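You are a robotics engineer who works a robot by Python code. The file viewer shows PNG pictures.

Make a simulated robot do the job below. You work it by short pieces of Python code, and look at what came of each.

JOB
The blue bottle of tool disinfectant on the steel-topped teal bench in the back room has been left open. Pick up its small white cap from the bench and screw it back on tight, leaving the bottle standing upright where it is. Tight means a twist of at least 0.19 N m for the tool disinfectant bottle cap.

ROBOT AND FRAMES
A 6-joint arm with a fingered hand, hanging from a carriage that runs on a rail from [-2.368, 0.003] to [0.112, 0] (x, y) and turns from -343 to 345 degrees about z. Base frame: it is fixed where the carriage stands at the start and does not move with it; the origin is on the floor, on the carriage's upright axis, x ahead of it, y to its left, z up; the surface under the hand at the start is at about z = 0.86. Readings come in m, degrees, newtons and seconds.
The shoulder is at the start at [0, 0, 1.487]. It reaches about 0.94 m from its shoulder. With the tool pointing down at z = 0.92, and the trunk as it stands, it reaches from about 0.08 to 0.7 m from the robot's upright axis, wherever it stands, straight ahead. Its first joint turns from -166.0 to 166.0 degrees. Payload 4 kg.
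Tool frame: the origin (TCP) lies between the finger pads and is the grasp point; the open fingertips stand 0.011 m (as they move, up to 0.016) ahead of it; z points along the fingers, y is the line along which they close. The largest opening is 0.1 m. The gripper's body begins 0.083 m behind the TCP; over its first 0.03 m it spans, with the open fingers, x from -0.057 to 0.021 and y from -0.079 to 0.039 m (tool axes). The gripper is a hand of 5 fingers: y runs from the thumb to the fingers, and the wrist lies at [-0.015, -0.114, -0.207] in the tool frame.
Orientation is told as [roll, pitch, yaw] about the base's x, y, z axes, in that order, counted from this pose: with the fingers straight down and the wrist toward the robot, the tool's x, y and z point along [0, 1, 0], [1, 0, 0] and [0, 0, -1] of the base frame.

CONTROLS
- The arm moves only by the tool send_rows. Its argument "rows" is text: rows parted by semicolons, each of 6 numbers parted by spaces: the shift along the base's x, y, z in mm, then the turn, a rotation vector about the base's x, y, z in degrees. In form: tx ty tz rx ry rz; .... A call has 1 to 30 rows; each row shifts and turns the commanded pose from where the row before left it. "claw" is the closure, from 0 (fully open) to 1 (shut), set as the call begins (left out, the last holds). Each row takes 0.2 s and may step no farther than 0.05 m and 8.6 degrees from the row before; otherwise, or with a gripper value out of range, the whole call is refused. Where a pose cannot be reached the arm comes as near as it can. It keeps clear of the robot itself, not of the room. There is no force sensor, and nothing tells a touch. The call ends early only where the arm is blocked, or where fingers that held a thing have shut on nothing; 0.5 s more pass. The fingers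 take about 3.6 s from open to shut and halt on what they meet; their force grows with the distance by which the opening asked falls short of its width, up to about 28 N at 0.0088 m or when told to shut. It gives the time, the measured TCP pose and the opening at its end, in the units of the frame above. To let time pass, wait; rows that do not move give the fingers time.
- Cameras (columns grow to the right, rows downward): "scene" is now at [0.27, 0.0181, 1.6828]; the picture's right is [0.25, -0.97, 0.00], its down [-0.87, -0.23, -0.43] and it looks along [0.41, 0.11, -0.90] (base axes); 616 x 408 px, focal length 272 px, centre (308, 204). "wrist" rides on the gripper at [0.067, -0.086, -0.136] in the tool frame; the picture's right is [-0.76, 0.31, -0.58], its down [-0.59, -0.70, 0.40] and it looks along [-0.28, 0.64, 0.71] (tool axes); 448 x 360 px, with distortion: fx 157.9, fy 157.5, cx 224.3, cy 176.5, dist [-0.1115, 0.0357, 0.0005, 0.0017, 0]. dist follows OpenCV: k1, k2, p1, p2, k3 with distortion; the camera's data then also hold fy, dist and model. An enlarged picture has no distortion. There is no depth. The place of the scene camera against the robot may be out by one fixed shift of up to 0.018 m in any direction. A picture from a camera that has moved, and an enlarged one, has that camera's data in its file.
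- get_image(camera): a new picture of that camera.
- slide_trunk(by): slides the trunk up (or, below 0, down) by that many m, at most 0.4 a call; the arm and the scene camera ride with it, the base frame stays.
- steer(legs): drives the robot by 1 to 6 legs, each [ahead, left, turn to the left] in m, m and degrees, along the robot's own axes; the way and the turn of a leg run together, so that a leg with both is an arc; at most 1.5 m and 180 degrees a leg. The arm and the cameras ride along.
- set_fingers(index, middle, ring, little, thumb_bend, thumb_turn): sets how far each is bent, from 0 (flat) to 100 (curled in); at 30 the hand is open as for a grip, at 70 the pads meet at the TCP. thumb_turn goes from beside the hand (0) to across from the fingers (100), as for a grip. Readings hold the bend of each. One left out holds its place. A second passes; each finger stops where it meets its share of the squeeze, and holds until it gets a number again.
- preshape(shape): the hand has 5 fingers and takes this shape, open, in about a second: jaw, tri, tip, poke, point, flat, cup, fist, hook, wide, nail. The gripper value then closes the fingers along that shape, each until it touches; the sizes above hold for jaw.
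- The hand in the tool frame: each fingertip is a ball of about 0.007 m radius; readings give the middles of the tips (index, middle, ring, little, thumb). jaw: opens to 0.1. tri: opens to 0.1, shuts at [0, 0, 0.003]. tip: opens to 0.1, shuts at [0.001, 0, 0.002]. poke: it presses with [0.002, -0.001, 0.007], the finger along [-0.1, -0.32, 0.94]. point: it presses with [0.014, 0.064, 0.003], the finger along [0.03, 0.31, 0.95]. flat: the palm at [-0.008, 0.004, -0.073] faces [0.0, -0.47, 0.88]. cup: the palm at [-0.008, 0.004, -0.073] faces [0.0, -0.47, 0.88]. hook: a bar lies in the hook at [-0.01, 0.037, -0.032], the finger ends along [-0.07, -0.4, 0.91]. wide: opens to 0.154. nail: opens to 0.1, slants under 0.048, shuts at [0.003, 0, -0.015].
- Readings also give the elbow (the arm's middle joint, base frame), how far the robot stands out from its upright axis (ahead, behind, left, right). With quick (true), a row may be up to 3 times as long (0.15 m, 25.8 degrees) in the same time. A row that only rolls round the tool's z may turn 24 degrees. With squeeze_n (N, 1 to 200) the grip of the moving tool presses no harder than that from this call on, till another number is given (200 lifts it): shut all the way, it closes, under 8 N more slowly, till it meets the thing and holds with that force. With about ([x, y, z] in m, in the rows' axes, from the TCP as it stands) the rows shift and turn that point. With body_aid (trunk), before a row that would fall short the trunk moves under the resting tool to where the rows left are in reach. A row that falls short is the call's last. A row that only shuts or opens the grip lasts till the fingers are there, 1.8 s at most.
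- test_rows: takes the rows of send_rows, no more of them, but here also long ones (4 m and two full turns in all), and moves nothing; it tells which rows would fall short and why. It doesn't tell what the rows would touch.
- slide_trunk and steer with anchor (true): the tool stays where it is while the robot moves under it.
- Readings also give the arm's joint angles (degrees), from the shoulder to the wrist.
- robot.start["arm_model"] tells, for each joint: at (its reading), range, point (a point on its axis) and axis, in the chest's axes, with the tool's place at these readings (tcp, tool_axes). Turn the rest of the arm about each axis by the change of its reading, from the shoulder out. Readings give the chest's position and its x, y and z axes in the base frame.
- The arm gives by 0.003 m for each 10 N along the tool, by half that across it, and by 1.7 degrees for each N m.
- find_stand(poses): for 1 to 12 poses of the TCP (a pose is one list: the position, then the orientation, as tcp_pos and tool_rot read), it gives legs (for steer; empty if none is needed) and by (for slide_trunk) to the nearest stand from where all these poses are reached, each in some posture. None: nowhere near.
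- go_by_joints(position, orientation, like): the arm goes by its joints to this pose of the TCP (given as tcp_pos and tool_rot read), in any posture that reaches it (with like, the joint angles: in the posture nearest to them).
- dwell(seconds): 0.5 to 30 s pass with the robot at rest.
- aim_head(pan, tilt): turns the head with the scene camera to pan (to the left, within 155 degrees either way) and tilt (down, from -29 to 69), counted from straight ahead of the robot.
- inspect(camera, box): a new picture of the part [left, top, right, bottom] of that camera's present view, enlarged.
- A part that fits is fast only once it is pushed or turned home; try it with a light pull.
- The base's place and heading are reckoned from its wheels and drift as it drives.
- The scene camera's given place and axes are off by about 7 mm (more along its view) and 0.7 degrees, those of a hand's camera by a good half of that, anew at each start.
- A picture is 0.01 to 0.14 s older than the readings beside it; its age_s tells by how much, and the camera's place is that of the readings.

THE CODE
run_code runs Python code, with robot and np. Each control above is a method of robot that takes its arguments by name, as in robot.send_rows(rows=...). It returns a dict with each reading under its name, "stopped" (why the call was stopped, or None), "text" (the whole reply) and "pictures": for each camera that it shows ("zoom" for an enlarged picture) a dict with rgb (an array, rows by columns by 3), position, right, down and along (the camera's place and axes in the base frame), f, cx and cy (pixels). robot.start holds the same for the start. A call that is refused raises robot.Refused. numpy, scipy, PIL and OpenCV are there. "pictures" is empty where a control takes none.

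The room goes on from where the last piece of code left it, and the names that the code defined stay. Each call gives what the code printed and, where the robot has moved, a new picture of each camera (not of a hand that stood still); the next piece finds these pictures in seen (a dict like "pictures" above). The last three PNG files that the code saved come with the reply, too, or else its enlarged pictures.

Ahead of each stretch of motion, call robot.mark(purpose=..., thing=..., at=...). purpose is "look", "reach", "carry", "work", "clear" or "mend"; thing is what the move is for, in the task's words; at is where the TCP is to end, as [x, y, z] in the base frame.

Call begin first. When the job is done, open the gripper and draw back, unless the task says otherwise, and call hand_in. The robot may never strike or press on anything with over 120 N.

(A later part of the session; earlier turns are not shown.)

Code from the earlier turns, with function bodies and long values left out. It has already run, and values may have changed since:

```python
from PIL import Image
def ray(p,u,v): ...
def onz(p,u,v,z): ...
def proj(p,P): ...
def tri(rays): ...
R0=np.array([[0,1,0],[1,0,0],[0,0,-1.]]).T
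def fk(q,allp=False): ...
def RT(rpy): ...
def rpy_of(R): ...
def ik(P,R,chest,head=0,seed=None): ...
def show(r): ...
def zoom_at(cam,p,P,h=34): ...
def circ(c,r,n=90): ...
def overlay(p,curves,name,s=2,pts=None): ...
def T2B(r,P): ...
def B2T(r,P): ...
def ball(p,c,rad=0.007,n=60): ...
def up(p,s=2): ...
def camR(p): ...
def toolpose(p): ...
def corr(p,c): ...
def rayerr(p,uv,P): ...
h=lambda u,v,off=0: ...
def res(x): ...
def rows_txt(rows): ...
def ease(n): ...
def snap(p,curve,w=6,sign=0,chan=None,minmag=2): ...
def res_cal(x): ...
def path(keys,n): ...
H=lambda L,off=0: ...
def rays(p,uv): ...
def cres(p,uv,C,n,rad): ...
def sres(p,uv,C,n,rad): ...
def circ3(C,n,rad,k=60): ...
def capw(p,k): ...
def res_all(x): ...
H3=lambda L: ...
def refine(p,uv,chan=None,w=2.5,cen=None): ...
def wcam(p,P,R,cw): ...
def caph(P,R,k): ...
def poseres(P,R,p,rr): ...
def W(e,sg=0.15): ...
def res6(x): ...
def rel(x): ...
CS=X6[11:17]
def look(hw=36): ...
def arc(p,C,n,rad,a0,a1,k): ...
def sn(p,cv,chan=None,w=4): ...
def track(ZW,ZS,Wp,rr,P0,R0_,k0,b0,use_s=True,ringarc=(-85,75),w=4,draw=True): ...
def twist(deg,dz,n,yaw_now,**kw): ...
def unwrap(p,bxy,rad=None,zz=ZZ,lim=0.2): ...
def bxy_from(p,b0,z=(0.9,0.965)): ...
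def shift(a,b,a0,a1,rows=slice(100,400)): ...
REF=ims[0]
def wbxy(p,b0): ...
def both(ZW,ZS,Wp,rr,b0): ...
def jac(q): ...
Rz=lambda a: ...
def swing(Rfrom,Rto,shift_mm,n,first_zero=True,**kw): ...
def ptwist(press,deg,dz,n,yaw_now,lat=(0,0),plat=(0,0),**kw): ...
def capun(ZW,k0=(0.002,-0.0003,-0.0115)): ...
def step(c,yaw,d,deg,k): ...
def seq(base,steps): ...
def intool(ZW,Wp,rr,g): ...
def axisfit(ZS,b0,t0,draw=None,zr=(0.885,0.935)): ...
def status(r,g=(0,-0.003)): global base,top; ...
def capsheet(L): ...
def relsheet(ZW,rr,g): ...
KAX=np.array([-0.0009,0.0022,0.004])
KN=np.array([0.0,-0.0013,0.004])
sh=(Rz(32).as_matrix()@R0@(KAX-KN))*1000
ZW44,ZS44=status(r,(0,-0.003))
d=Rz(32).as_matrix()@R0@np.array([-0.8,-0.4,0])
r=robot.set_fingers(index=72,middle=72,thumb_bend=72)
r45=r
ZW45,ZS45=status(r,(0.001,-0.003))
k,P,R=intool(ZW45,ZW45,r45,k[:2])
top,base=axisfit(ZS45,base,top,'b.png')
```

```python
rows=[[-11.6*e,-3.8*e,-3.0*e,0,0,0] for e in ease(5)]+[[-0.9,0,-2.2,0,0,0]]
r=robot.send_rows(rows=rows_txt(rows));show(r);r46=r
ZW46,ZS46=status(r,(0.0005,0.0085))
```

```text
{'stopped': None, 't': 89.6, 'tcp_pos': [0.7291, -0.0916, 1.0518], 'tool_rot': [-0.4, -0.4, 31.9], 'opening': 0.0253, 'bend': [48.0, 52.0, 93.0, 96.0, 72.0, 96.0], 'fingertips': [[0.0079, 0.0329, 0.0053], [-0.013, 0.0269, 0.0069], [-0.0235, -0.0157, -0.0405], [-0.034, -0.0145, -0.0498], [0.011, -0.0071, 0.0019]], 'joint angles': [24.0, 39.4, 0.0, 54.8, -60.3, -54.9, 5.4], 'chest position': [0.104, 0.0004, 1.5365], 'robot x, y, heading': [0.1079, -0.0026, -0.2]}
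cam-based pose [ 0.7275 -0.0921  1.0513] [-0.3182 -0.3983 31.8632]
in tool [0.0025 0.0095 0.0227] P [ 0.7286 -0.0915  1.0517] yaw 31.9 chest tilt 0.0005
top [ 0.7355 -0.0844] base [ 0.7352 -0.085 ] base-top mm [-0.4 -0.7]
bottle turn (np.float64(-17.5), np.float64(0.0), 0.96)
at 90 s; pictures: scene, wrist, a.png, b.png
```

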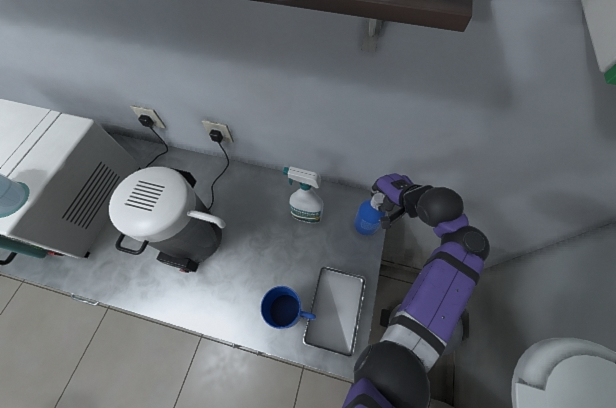

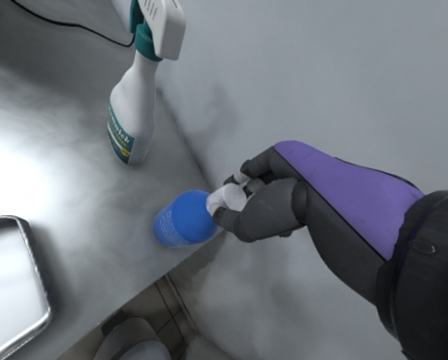

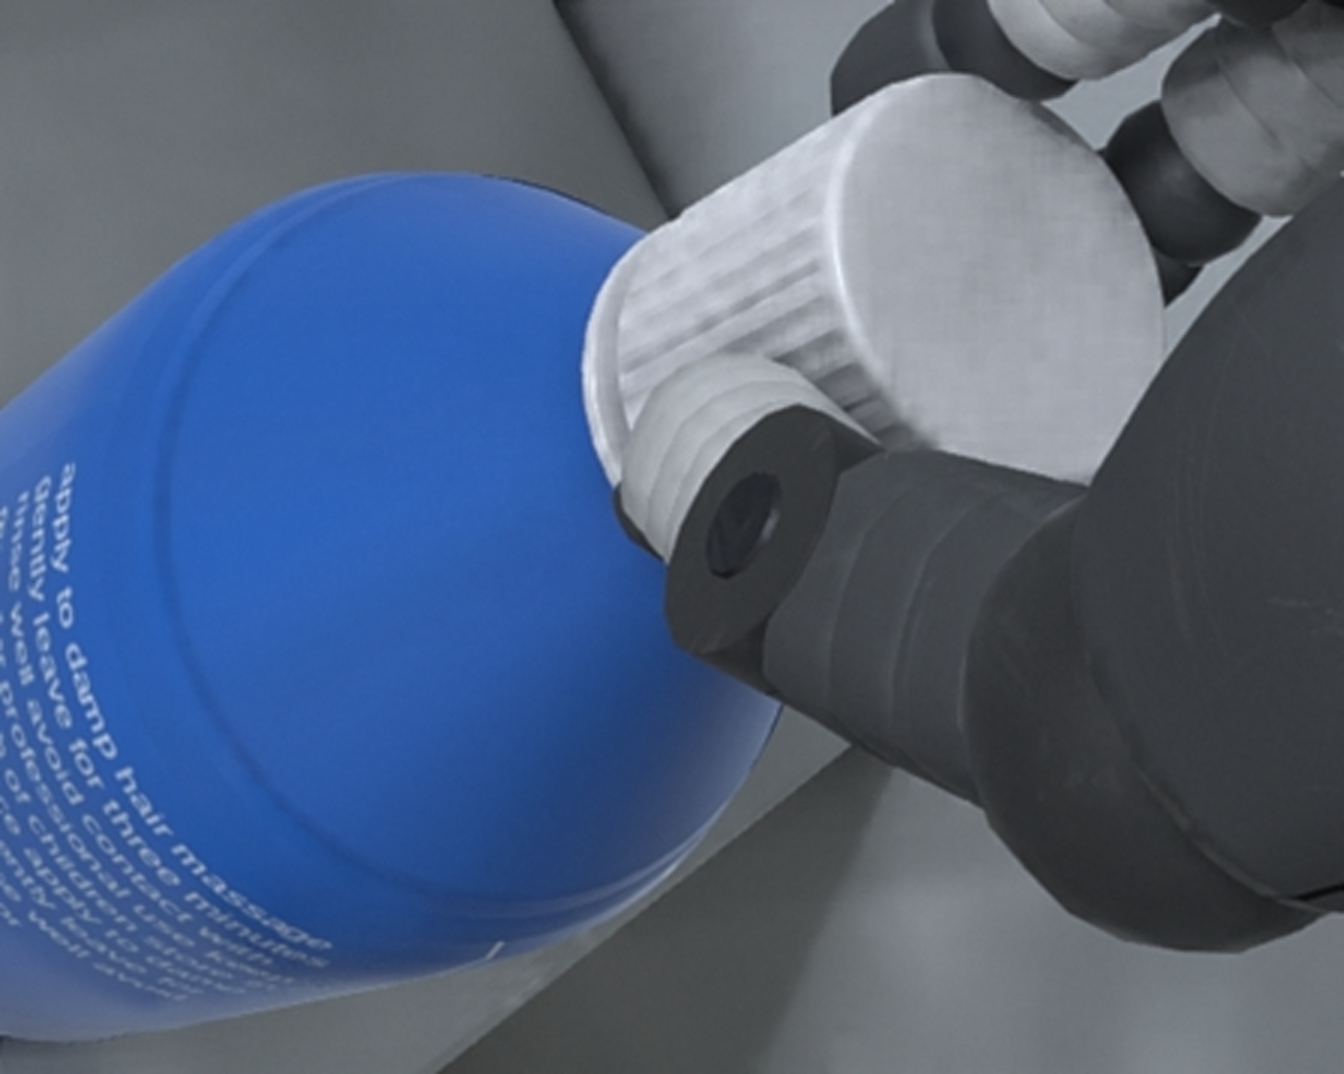

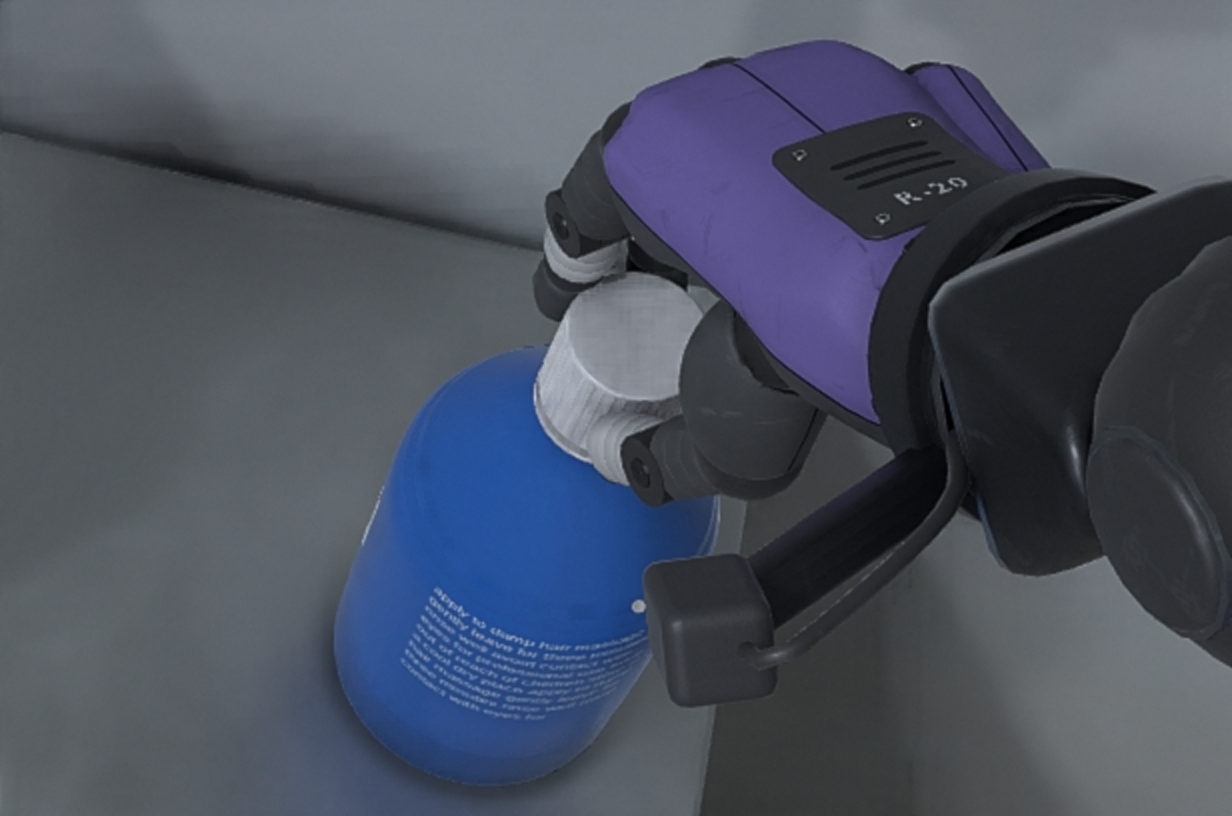

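```python
robot.mark(purpose='mend',thing='small white cap',at=[0.738,-0.083,1.053])
r=robot.set_fingers(index=43,middle=45,thumb_bend=52);show(r)
Wp,Sp,ZW47,ZS47=look();k,P,R=intool(ZW47,Wp,r,(0.002,0.0105));k,P,R=intool(ZW47,Wp,r,k[:2]);print(k,P)
top,base=axisfit(ZS47,base,top);print(shift(REF,unwrap(corr(ZS47,CS),(top+base)/2-.0002),155,195))
Image.fromarray(up(ZW47,3)).save('a.png');Image.fromarray(up(ZS47,2)).save('b.png')
```

```text
{'stopped': None, 't': 90.8, 'tcp_pos': [0.7275, -0.0903, 1.0484], 'tool_rot': [-0.3, -0.1, 31.8], 'opening': 0.0462, 'bend': [52.0, 45.0, 93.0, 96.0, 49.0, 95.0], 'fingertips': [[0.0083, 0.0287, 0.0047], [-0.0126, 0.0363, 0.0068], [-0.0235, -0.0157, -0.0405], [-0.034, -0.0145, -0.0498], [0.0105, -0.0335, 0.0016]], 'joint angles': [24.0, 39.4, 0.0, 54.4, -59.9, -55.1, 5.1], 'chest position': [0.1037, 0.0003, 1.5365], 'robot x, y, heading': [0.1079, -0.0026, -0.2]}
cam-based pose [ 0.7273 -0.0913  1.0481] [-0.2528  0.0658 31.8276]
[0.0014 0.0062 0.0195] [ 0.7276 -0.0911  1.0486]
top [ 0.7311 -0.0879] base [ 0.7353 -0.0852] base-top mm [4.2 2.6]
(np.float64(-17.75), np.float64(0.25), 0.8)
at 91 s; pictures: scene, wrist, a.png, b.png
```

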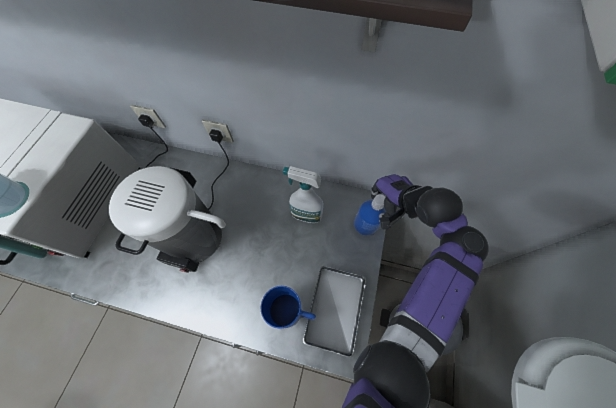

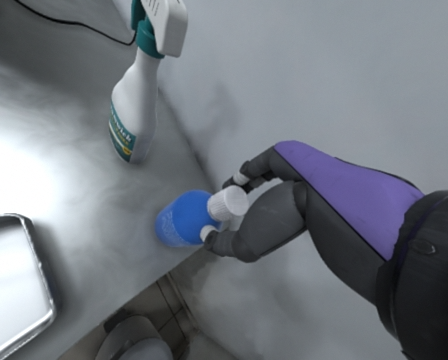

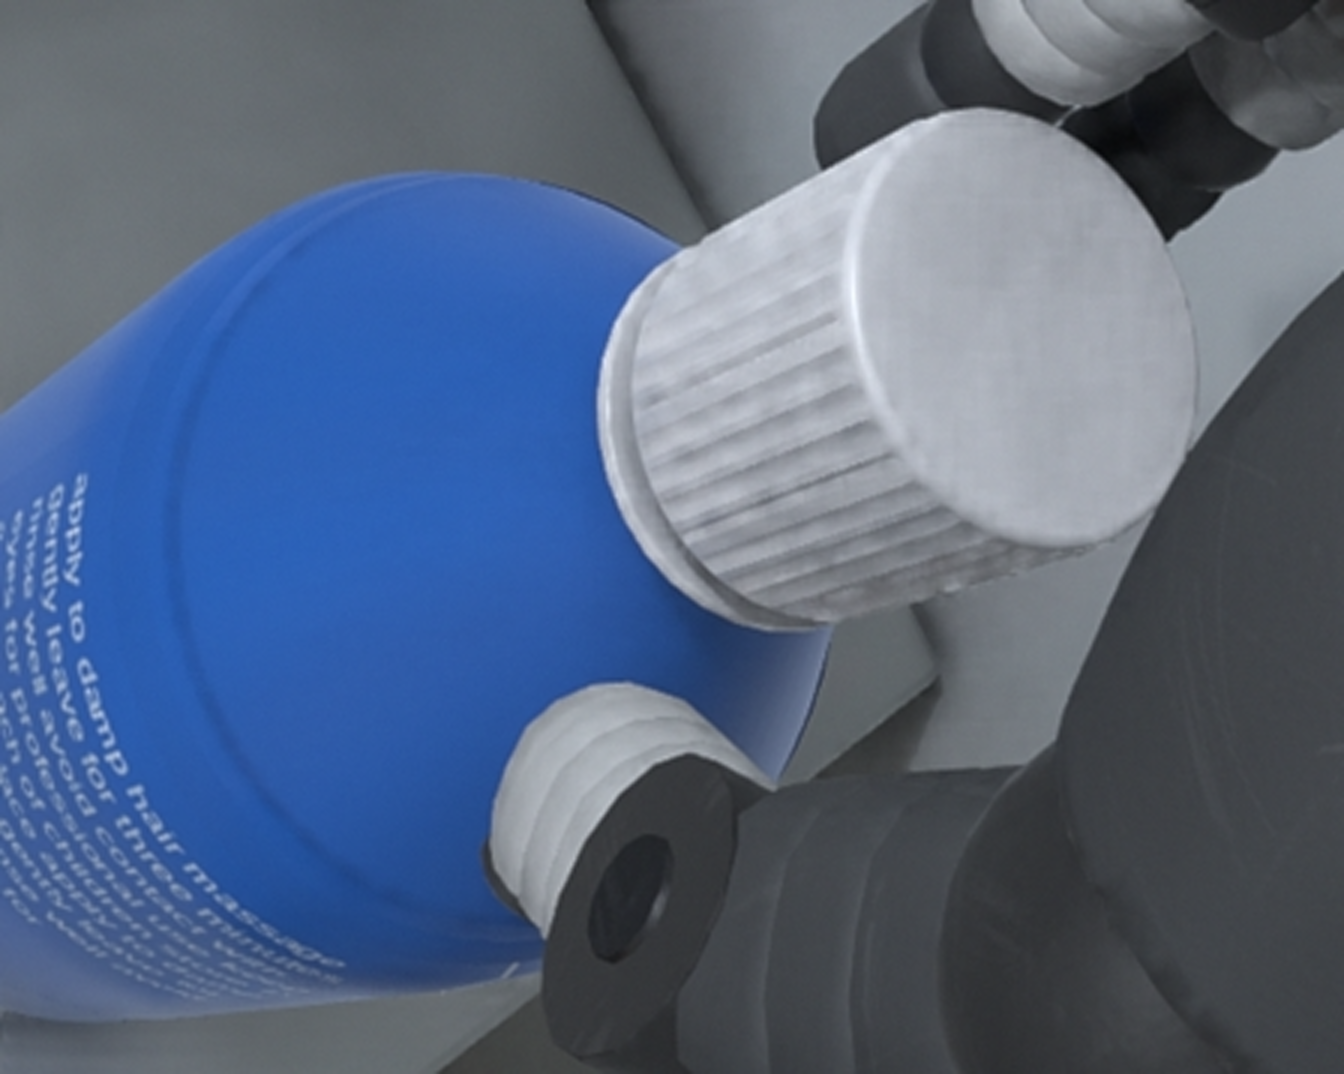

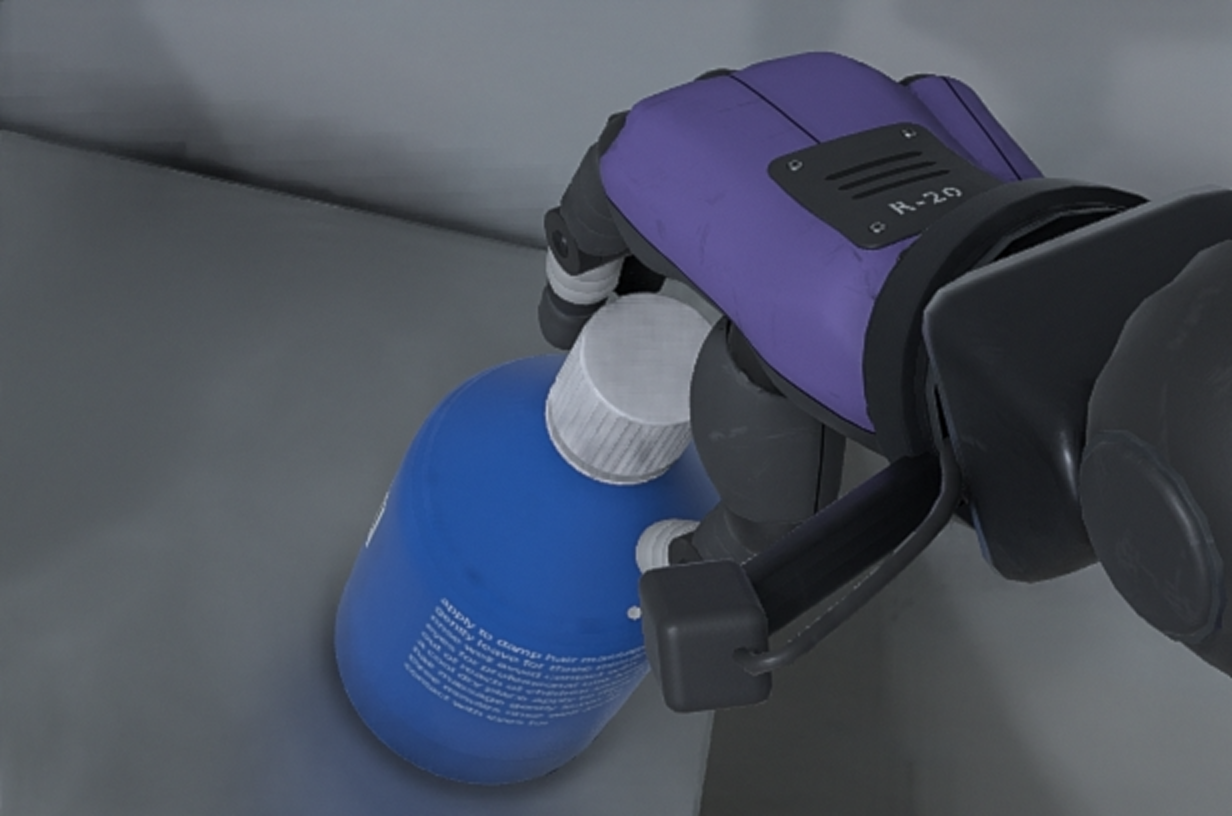

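```python
KAX=np.array([-0.0005,-0.0013,0.004]);ab=Rz(32).as_matrix()@R0@KAX
wl=[.15,.25,.3,.2,.1,0,0];wr=[0,0,.1,.2,.3,.25,.15]
r=robot.send_rows(rows=rows_txt([[10.1*a,8.9*a,4.6*b,0,0,-20*b] for a,b in zip(wl,wr)]),about=[float(v) for v in ab],claw=0.53);show(r);r48=r;print(r['shape'])
ZW48,ZS48=status(r,(-0.0005,-0.0033))
```

```text
{'stopped': None, 't': 92.8, 'tcp_pos': [0.7357, -0.0823, 1.0522], 'tool_rot': [-0.1, 0.3, 11.9], 'opening': 0.0492, 'bend': [51.0, 51.0, 93.0, 96.0, 50.0, 100.0], 'fingertips': [[0.0091, 0.0309, 0.0033], [-0.0094, 0.031, 0.003], [-0.0235, -0.0157, -0.0405], [-0.034, -0.0145, -0.0498], [0.001, -0.0323, 0.003]], 'joint angles': [18.3, 31.6, 0.0, 69.0, -39.8, -61.9, 11.4], 'chest position': [0.1037, 0.0002, 1.5365], 'robot x, y, heading': [0.1079, -0.0026, -0.2]}
tri
cam-based pose [ 0.737  -0.0829  1.0526] [ 0.0326  0.1266 11.8547]
in tool [ 0.0004 -0.0008  0.0239] P [ 0.7369 -0.0827  1.0529] yaw 11.87 chest tilt 0.0
top [ 0.7357 -0.0841] base [ 0.7352 -0.085 ] base-top mm [-0.5 -0.9]
bottle turn (np.float64(-17.5), np.float64(0.0), 0.97)
at 93 s; pictures: scene, wrist, a.png, b.png
```

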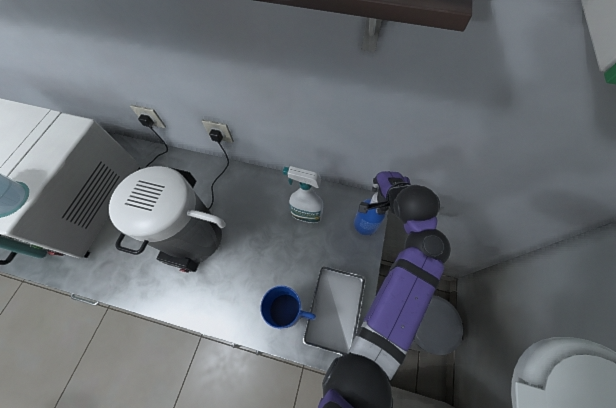

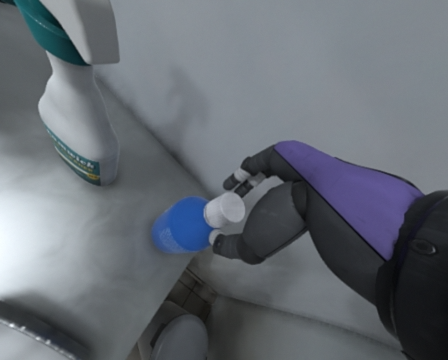

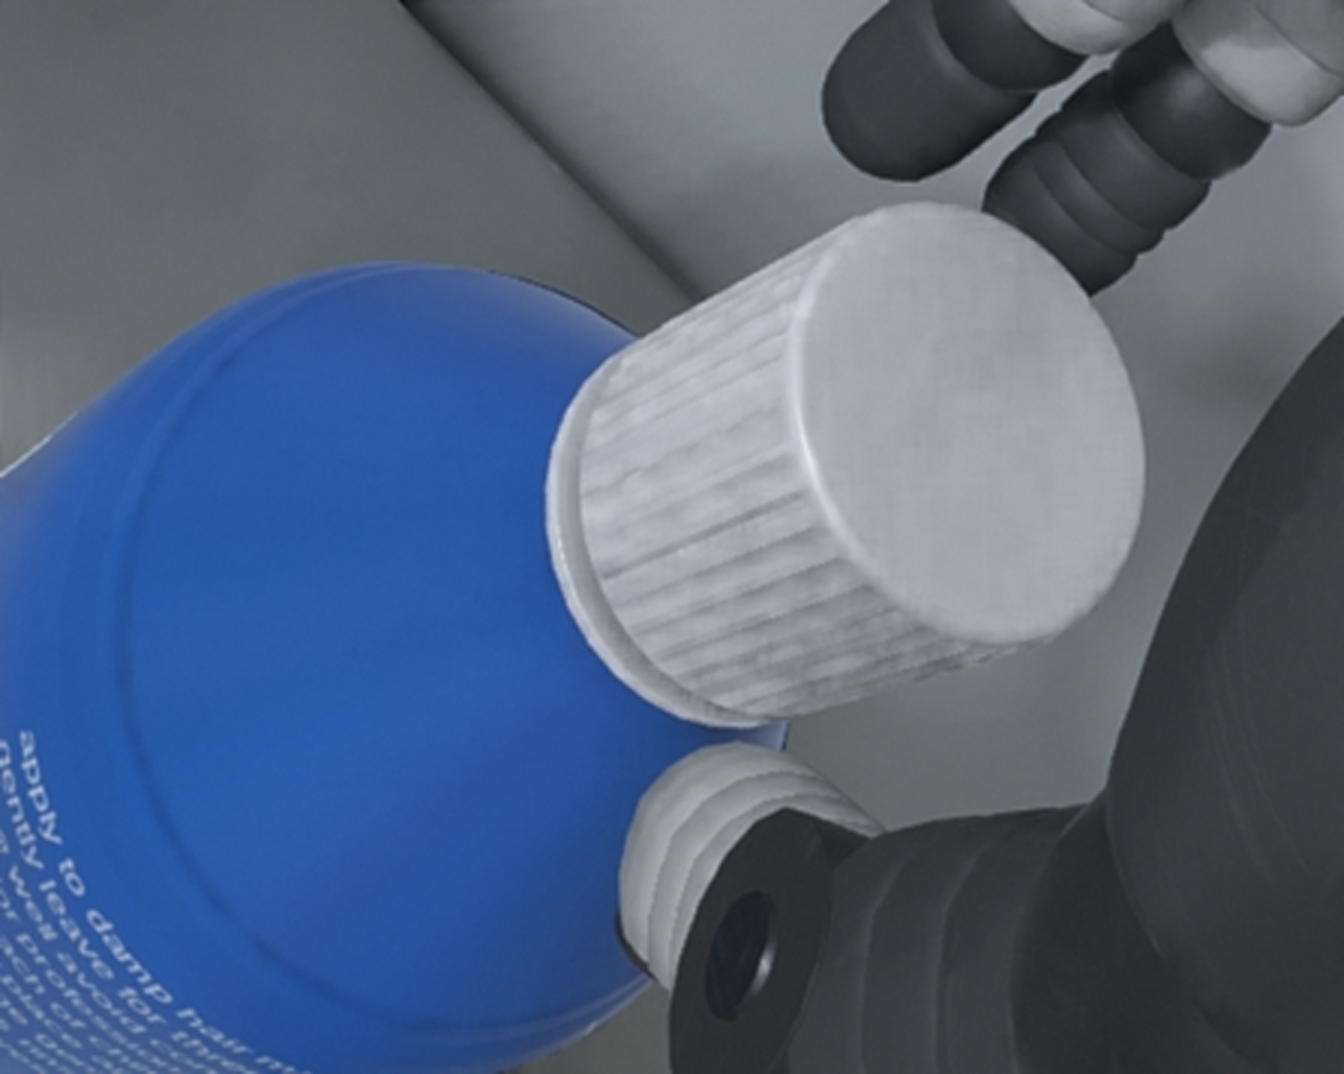

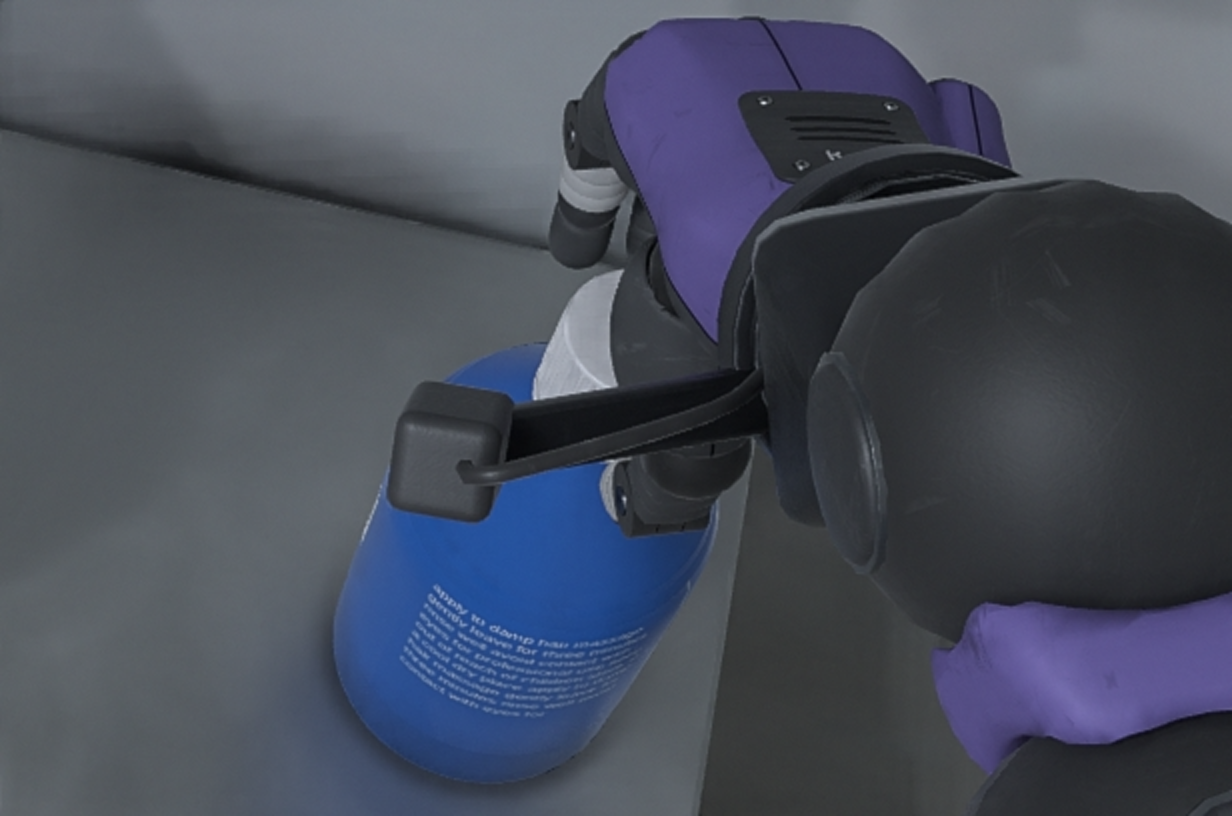

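```python
robot.mark(purpose='work',thing='small white cap',at=[0.738,-0.082,1.048])
d=Rz(12).as_matrix()@R0@np.array([0.8,2.2,-0.3])
r=robot.send_rows(rows=rows_txt([[*d,0,0,0]]+[[0]*6]*6),claw=1.0,squeeze_n=15);show(r);r49=r
ZW49,ZS49=status(r,(-0.0004,-0.003))
ft=np.array(r['fingertips'])
if abs(ft[4,1]+0.0215)<0.003 and r['opening']<0.028:
    r=ptwist(0,27,0,6,12);r50=r
    ZW50,ZS50=status(r,(-0.0004,-0.003))
```

```text
{'stopped': None, 't': 94.6, 'tcp_pos': [0.739, -0.0819, 1.0519], 'tool_rot': [-0.1, 0.3, 12.0], 'opening': 0.0297, 'bend': [61.0, 59.0, 93.0, 96.0, 57.0, 100.0], 'fingertips': [[0.009, 0.0179, 0.0041], [-0.0086, 0.0206, 0.0037], [-0.0235, -0.0157, -0.0405], [-0.034, -0.0145, -0.0498], [0.0004, -0.0247, 0.0032]], 'joint angles': [18.0, 31.9, 0.0, 68.5, -39.3, -61.8, 11.0], 'chest position': [0.1037, 0.0003, 1.5365], 'robot x, y, heading': [0.1079, -0.0026, -0.2]}
cam-based pose [ 0.738  -0.082   1.0519] [ 0.0277  0.1828 11.9036]
in tool [-0.0003 -0.0038  0.0236] P [ 0.7391 -0.0817  1.0526] yaw 11.96 chest tilt 0.0001
top [ 0.7356 -0.0811] base [ 0.735  -0.0857] base-top mm [-0.6 -4.6]
bottle turn (np.float64(-15.75), np.float64(-1.0), 0.89)
at 95 s; pictures: scene, wrist, a.png, b.png
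```

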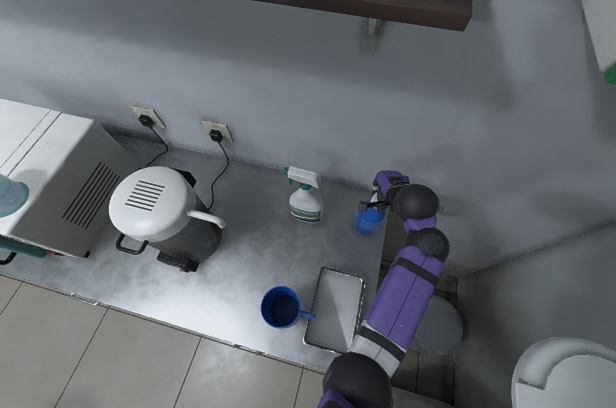

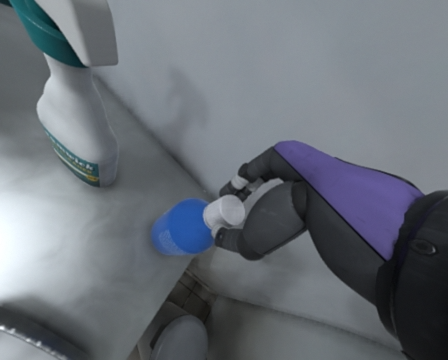

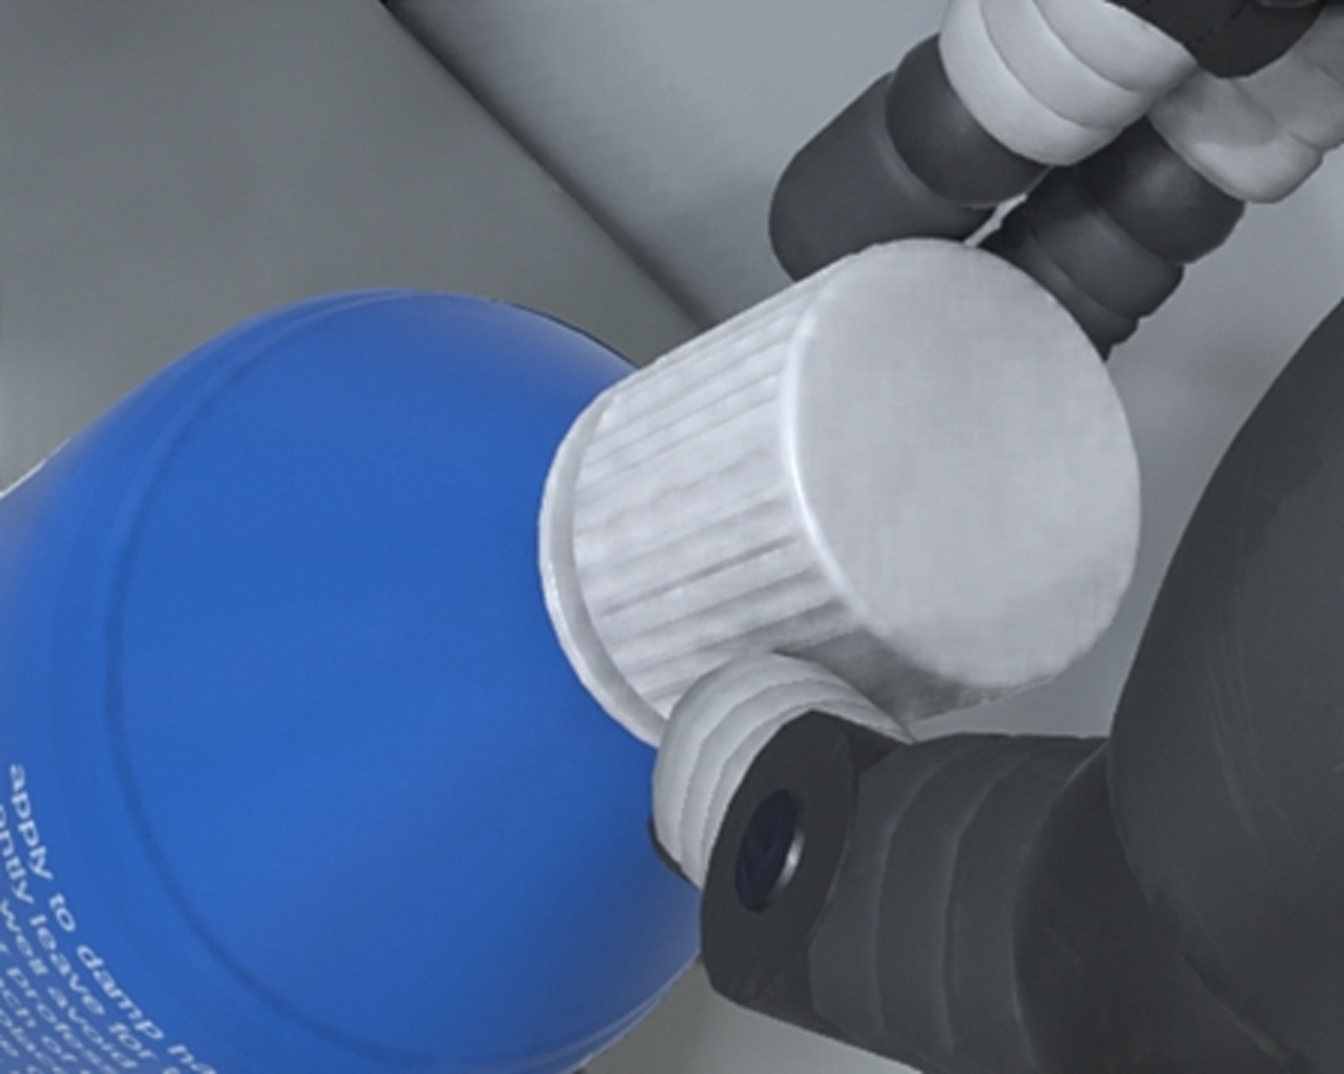

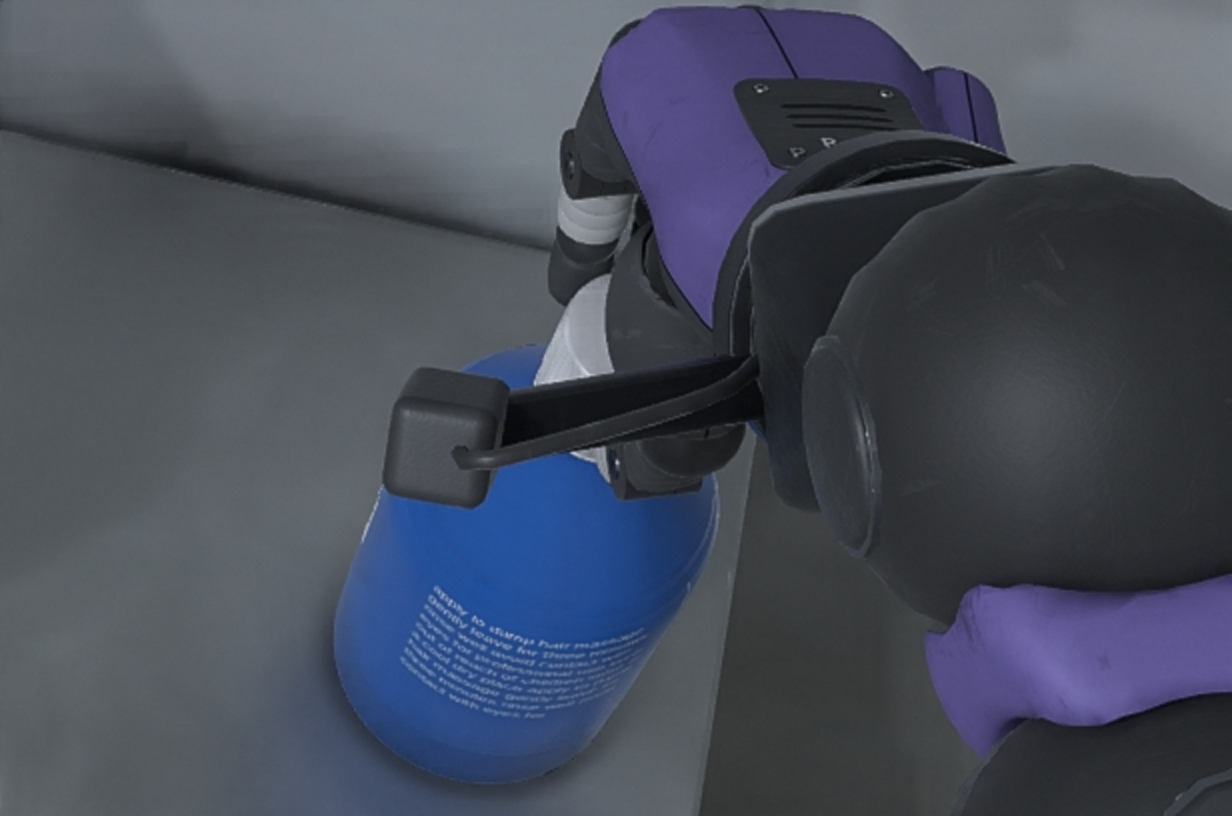

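```python
robot.mark(purpose='work',thing='small white cap',at=[0.739,-0.082,1.052])
ab=Rz(12).as_matrix()@R0@KAX
rows=[[0,0,0,0,0,0]]+[[0,0,0,0,0,27*e] for e in ease(6)]
r=robot.send_rows(rows=rows_txt(rows),about=[float(v) for v in ab]);show(r)
print(r['bend'],r['fingertips'])
ZW,ZS=status(r,(0,-0.002))
```

```text
{'stopped': None, 't': 96.5, 'tcp_pos': [0.739, -0.0818, 1.0518], 'tool_rot': [-0.1, -0.1, 38.8], 'opening': 0.026, 'bend': [62.0, 61.0, 100.0, 100.0, 58.0, 100.0], 'fingertips': [[0.009, 0.0179, 0.0041], [-0.0099, 0.0184, 0.0036], [-0.0228, -0.0188, -0.0534], [-0.0324, -0.0176, -0.0638], [0.0005, -0.0219, 0.0017]], 'joint angles': [23.3, 45.1, 0.0, 44.1, -61.1, -52.5, -1.4], 'chest position': [0.1037, 0.0003, 1.5365], 'robot x, y, heading': [0.1079, -0.0026, -0.2]}
[62.0, 61.0, 100.0, 100.0, 58.0, 100.0] [[0.009, 0.0179, 0.0041], [-0.0099, 0.0184, 0.0036], [-0.0228, -0.0188, -0.0534], [-0.0324, -0.0176, -0.0638], [0.0005, -0.0219, 0.0017]]
cam-based pose [ 0.7389 -0.0823  1.0529] [-0.0851 -0.0955 38.8714]
in tool [-0.0007 -0.0028  0.0239] P [ 0.7394 -0.0819  1.0529] yaw 38.86 chest tilt 0.0
top [ 0.7371 -0.0843] base [ 0.7367 -0.0851] base-top mm [-0.4 -0.8]
bottle turn (np.float64(9.0), np.float64(-0.5), 0.97)
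at 97 s; pictures: scene, wrist, a.png, b.png
```

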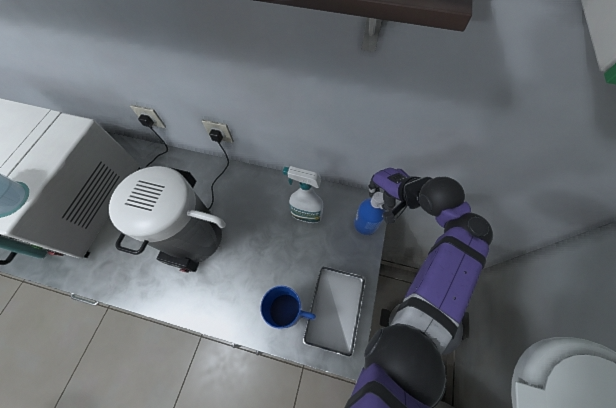

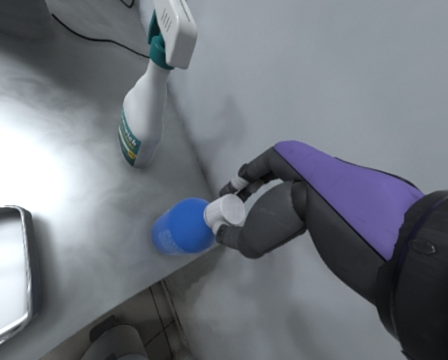

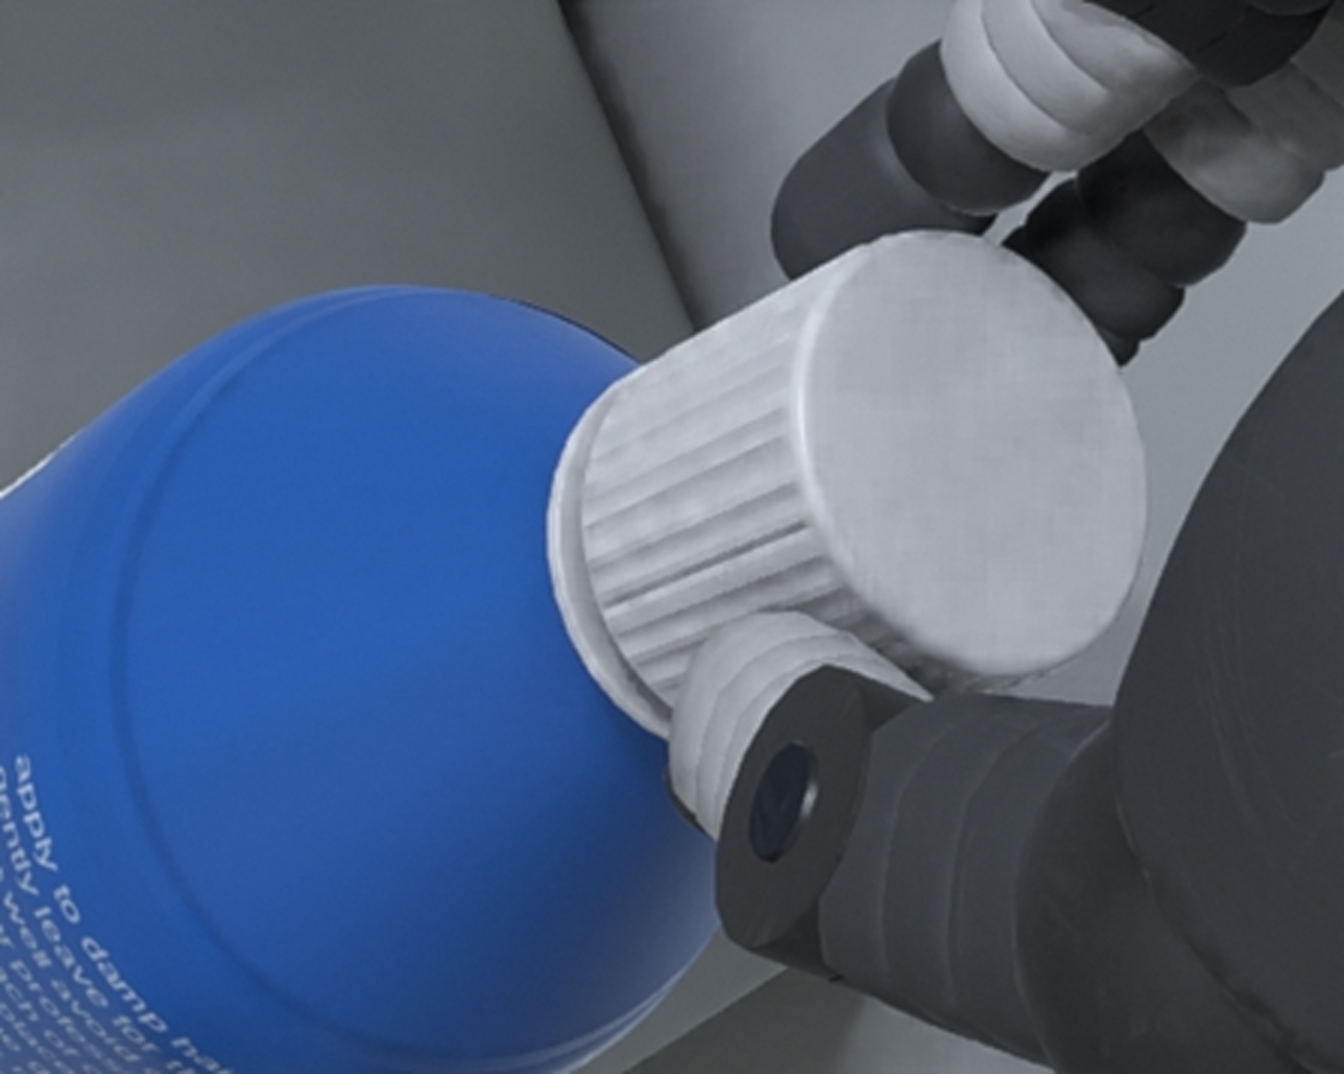

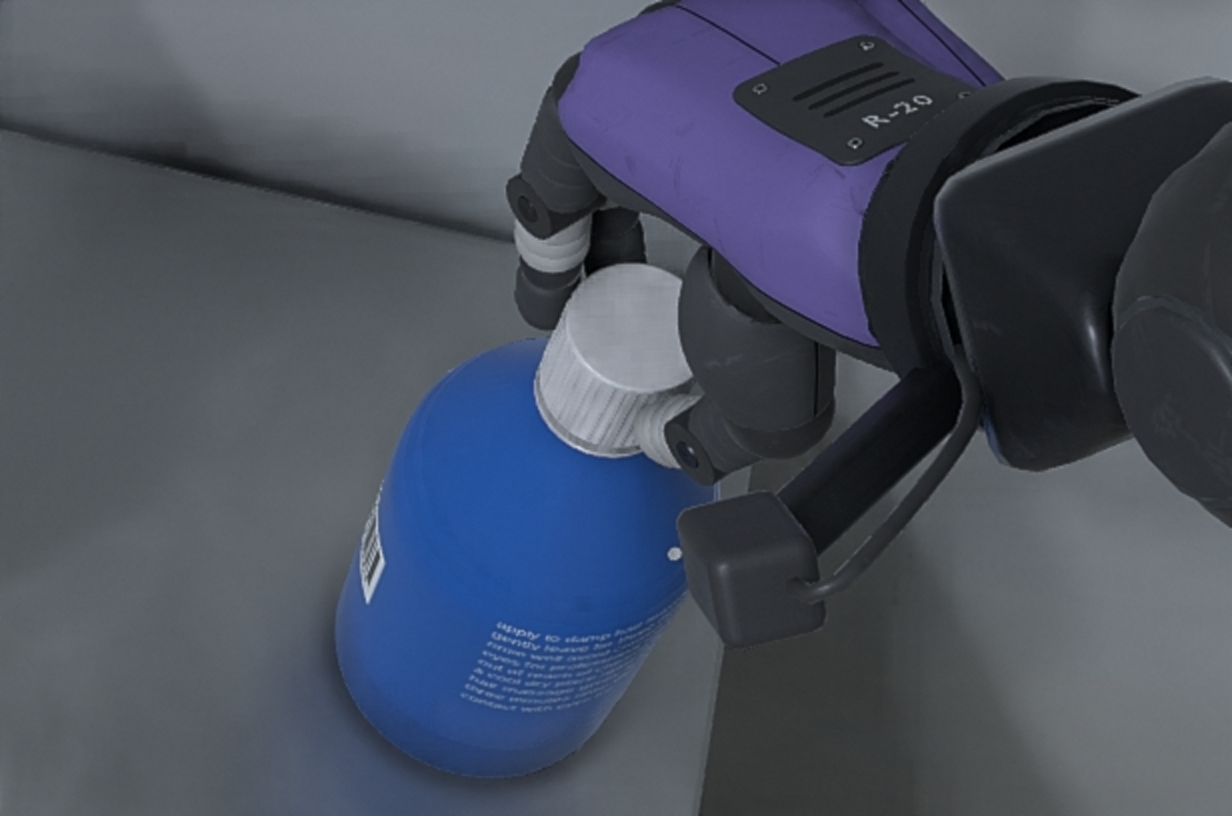

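```python
ZW50,r50=ZW,r
r=robot.send_rows(rows=rows_txt([[-0.9,0.1,-2.25,0,0,0]]*2));show(r)
r=robot.send_rows(rows=rows_txt([[0,0,0,0,0,0]]+[[-0.8,0.1,-1.85,0,0,0]]*3),claw=1.0,squeeze_n=200);show(r)
ZW,ZS=status(r,(0,-0.002))
```

```text
{'stopped': None, 't': 97.4, 'tcp_pos': [0.7392, -0.0824, 1.0507], 'tool_rot': [-0.2, -0.2, 38.7], 'opening': 0.0273, 'bend': [63.0, 61.0, 100.0, 100.0, 58.0, 100.0], 'fingertips': [[0.0083, 0.0174, 0.0043], [-0.0099, 0.0184, 0.0036], [-0.0227, -0.019, -0.0551], [-0.0324, -0.0176, -0.0638], [-0.0001, -0.0212, 0.0018]], 'joint angles': [23.3, 44.6, 0.0, 44.7, -61.0, -52.4, -1.4], 'chest position': [0.104, 0.0003, 1.5365], 'robot x, y, heading': [0.1079, -0.0026, -0.2]}
{'stopped': None, 't': 98.5, 'tcp_pos': [0.7399, -0.0823, 1.0511], 'tool_rot': [-0.4, -0.4, 38.6], 'opening': 0.0228, 'bend': [63.0, 61.0, 100.0, 100.0, 58.0, 100.0], 'fingertips': [[0.0081, 0.0172, 0.004], [-0.007, 0.0173, 0.0031], [-0.0227, -0.019, -0.0551], [-0.0324, -0.0176, -0.0638], [-0.0001, -0.0212, 0.0018]], 'joint angles': [23.3, 44.3, 0.0, 45.0, -60.7, -52.3, -1.6], 'chest position': [0.1045, 0.0003, 1.5366], 'robot x, y, heading': [0.1079, -0.0026, -0.2]}
cam-based pose [ 0.7395 -0.0827  1.0506] [-0.4849 -0.469  38.5536]
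in tool [-0.0002 -0.0031  0.0218] P [ 0.7398 -0.082   1.0509] yaw 38.61 chest tilt 0.0011
top [ 0.737  -0.0846] base [ 0.7365 -0.0852] base-top mm [-0.5 -0.5]
bottle turn (np.float64(9.75), np.float64(-0.5), 0.97)
at 99 s; pictures: scene, wrist, a.png, b.png
```

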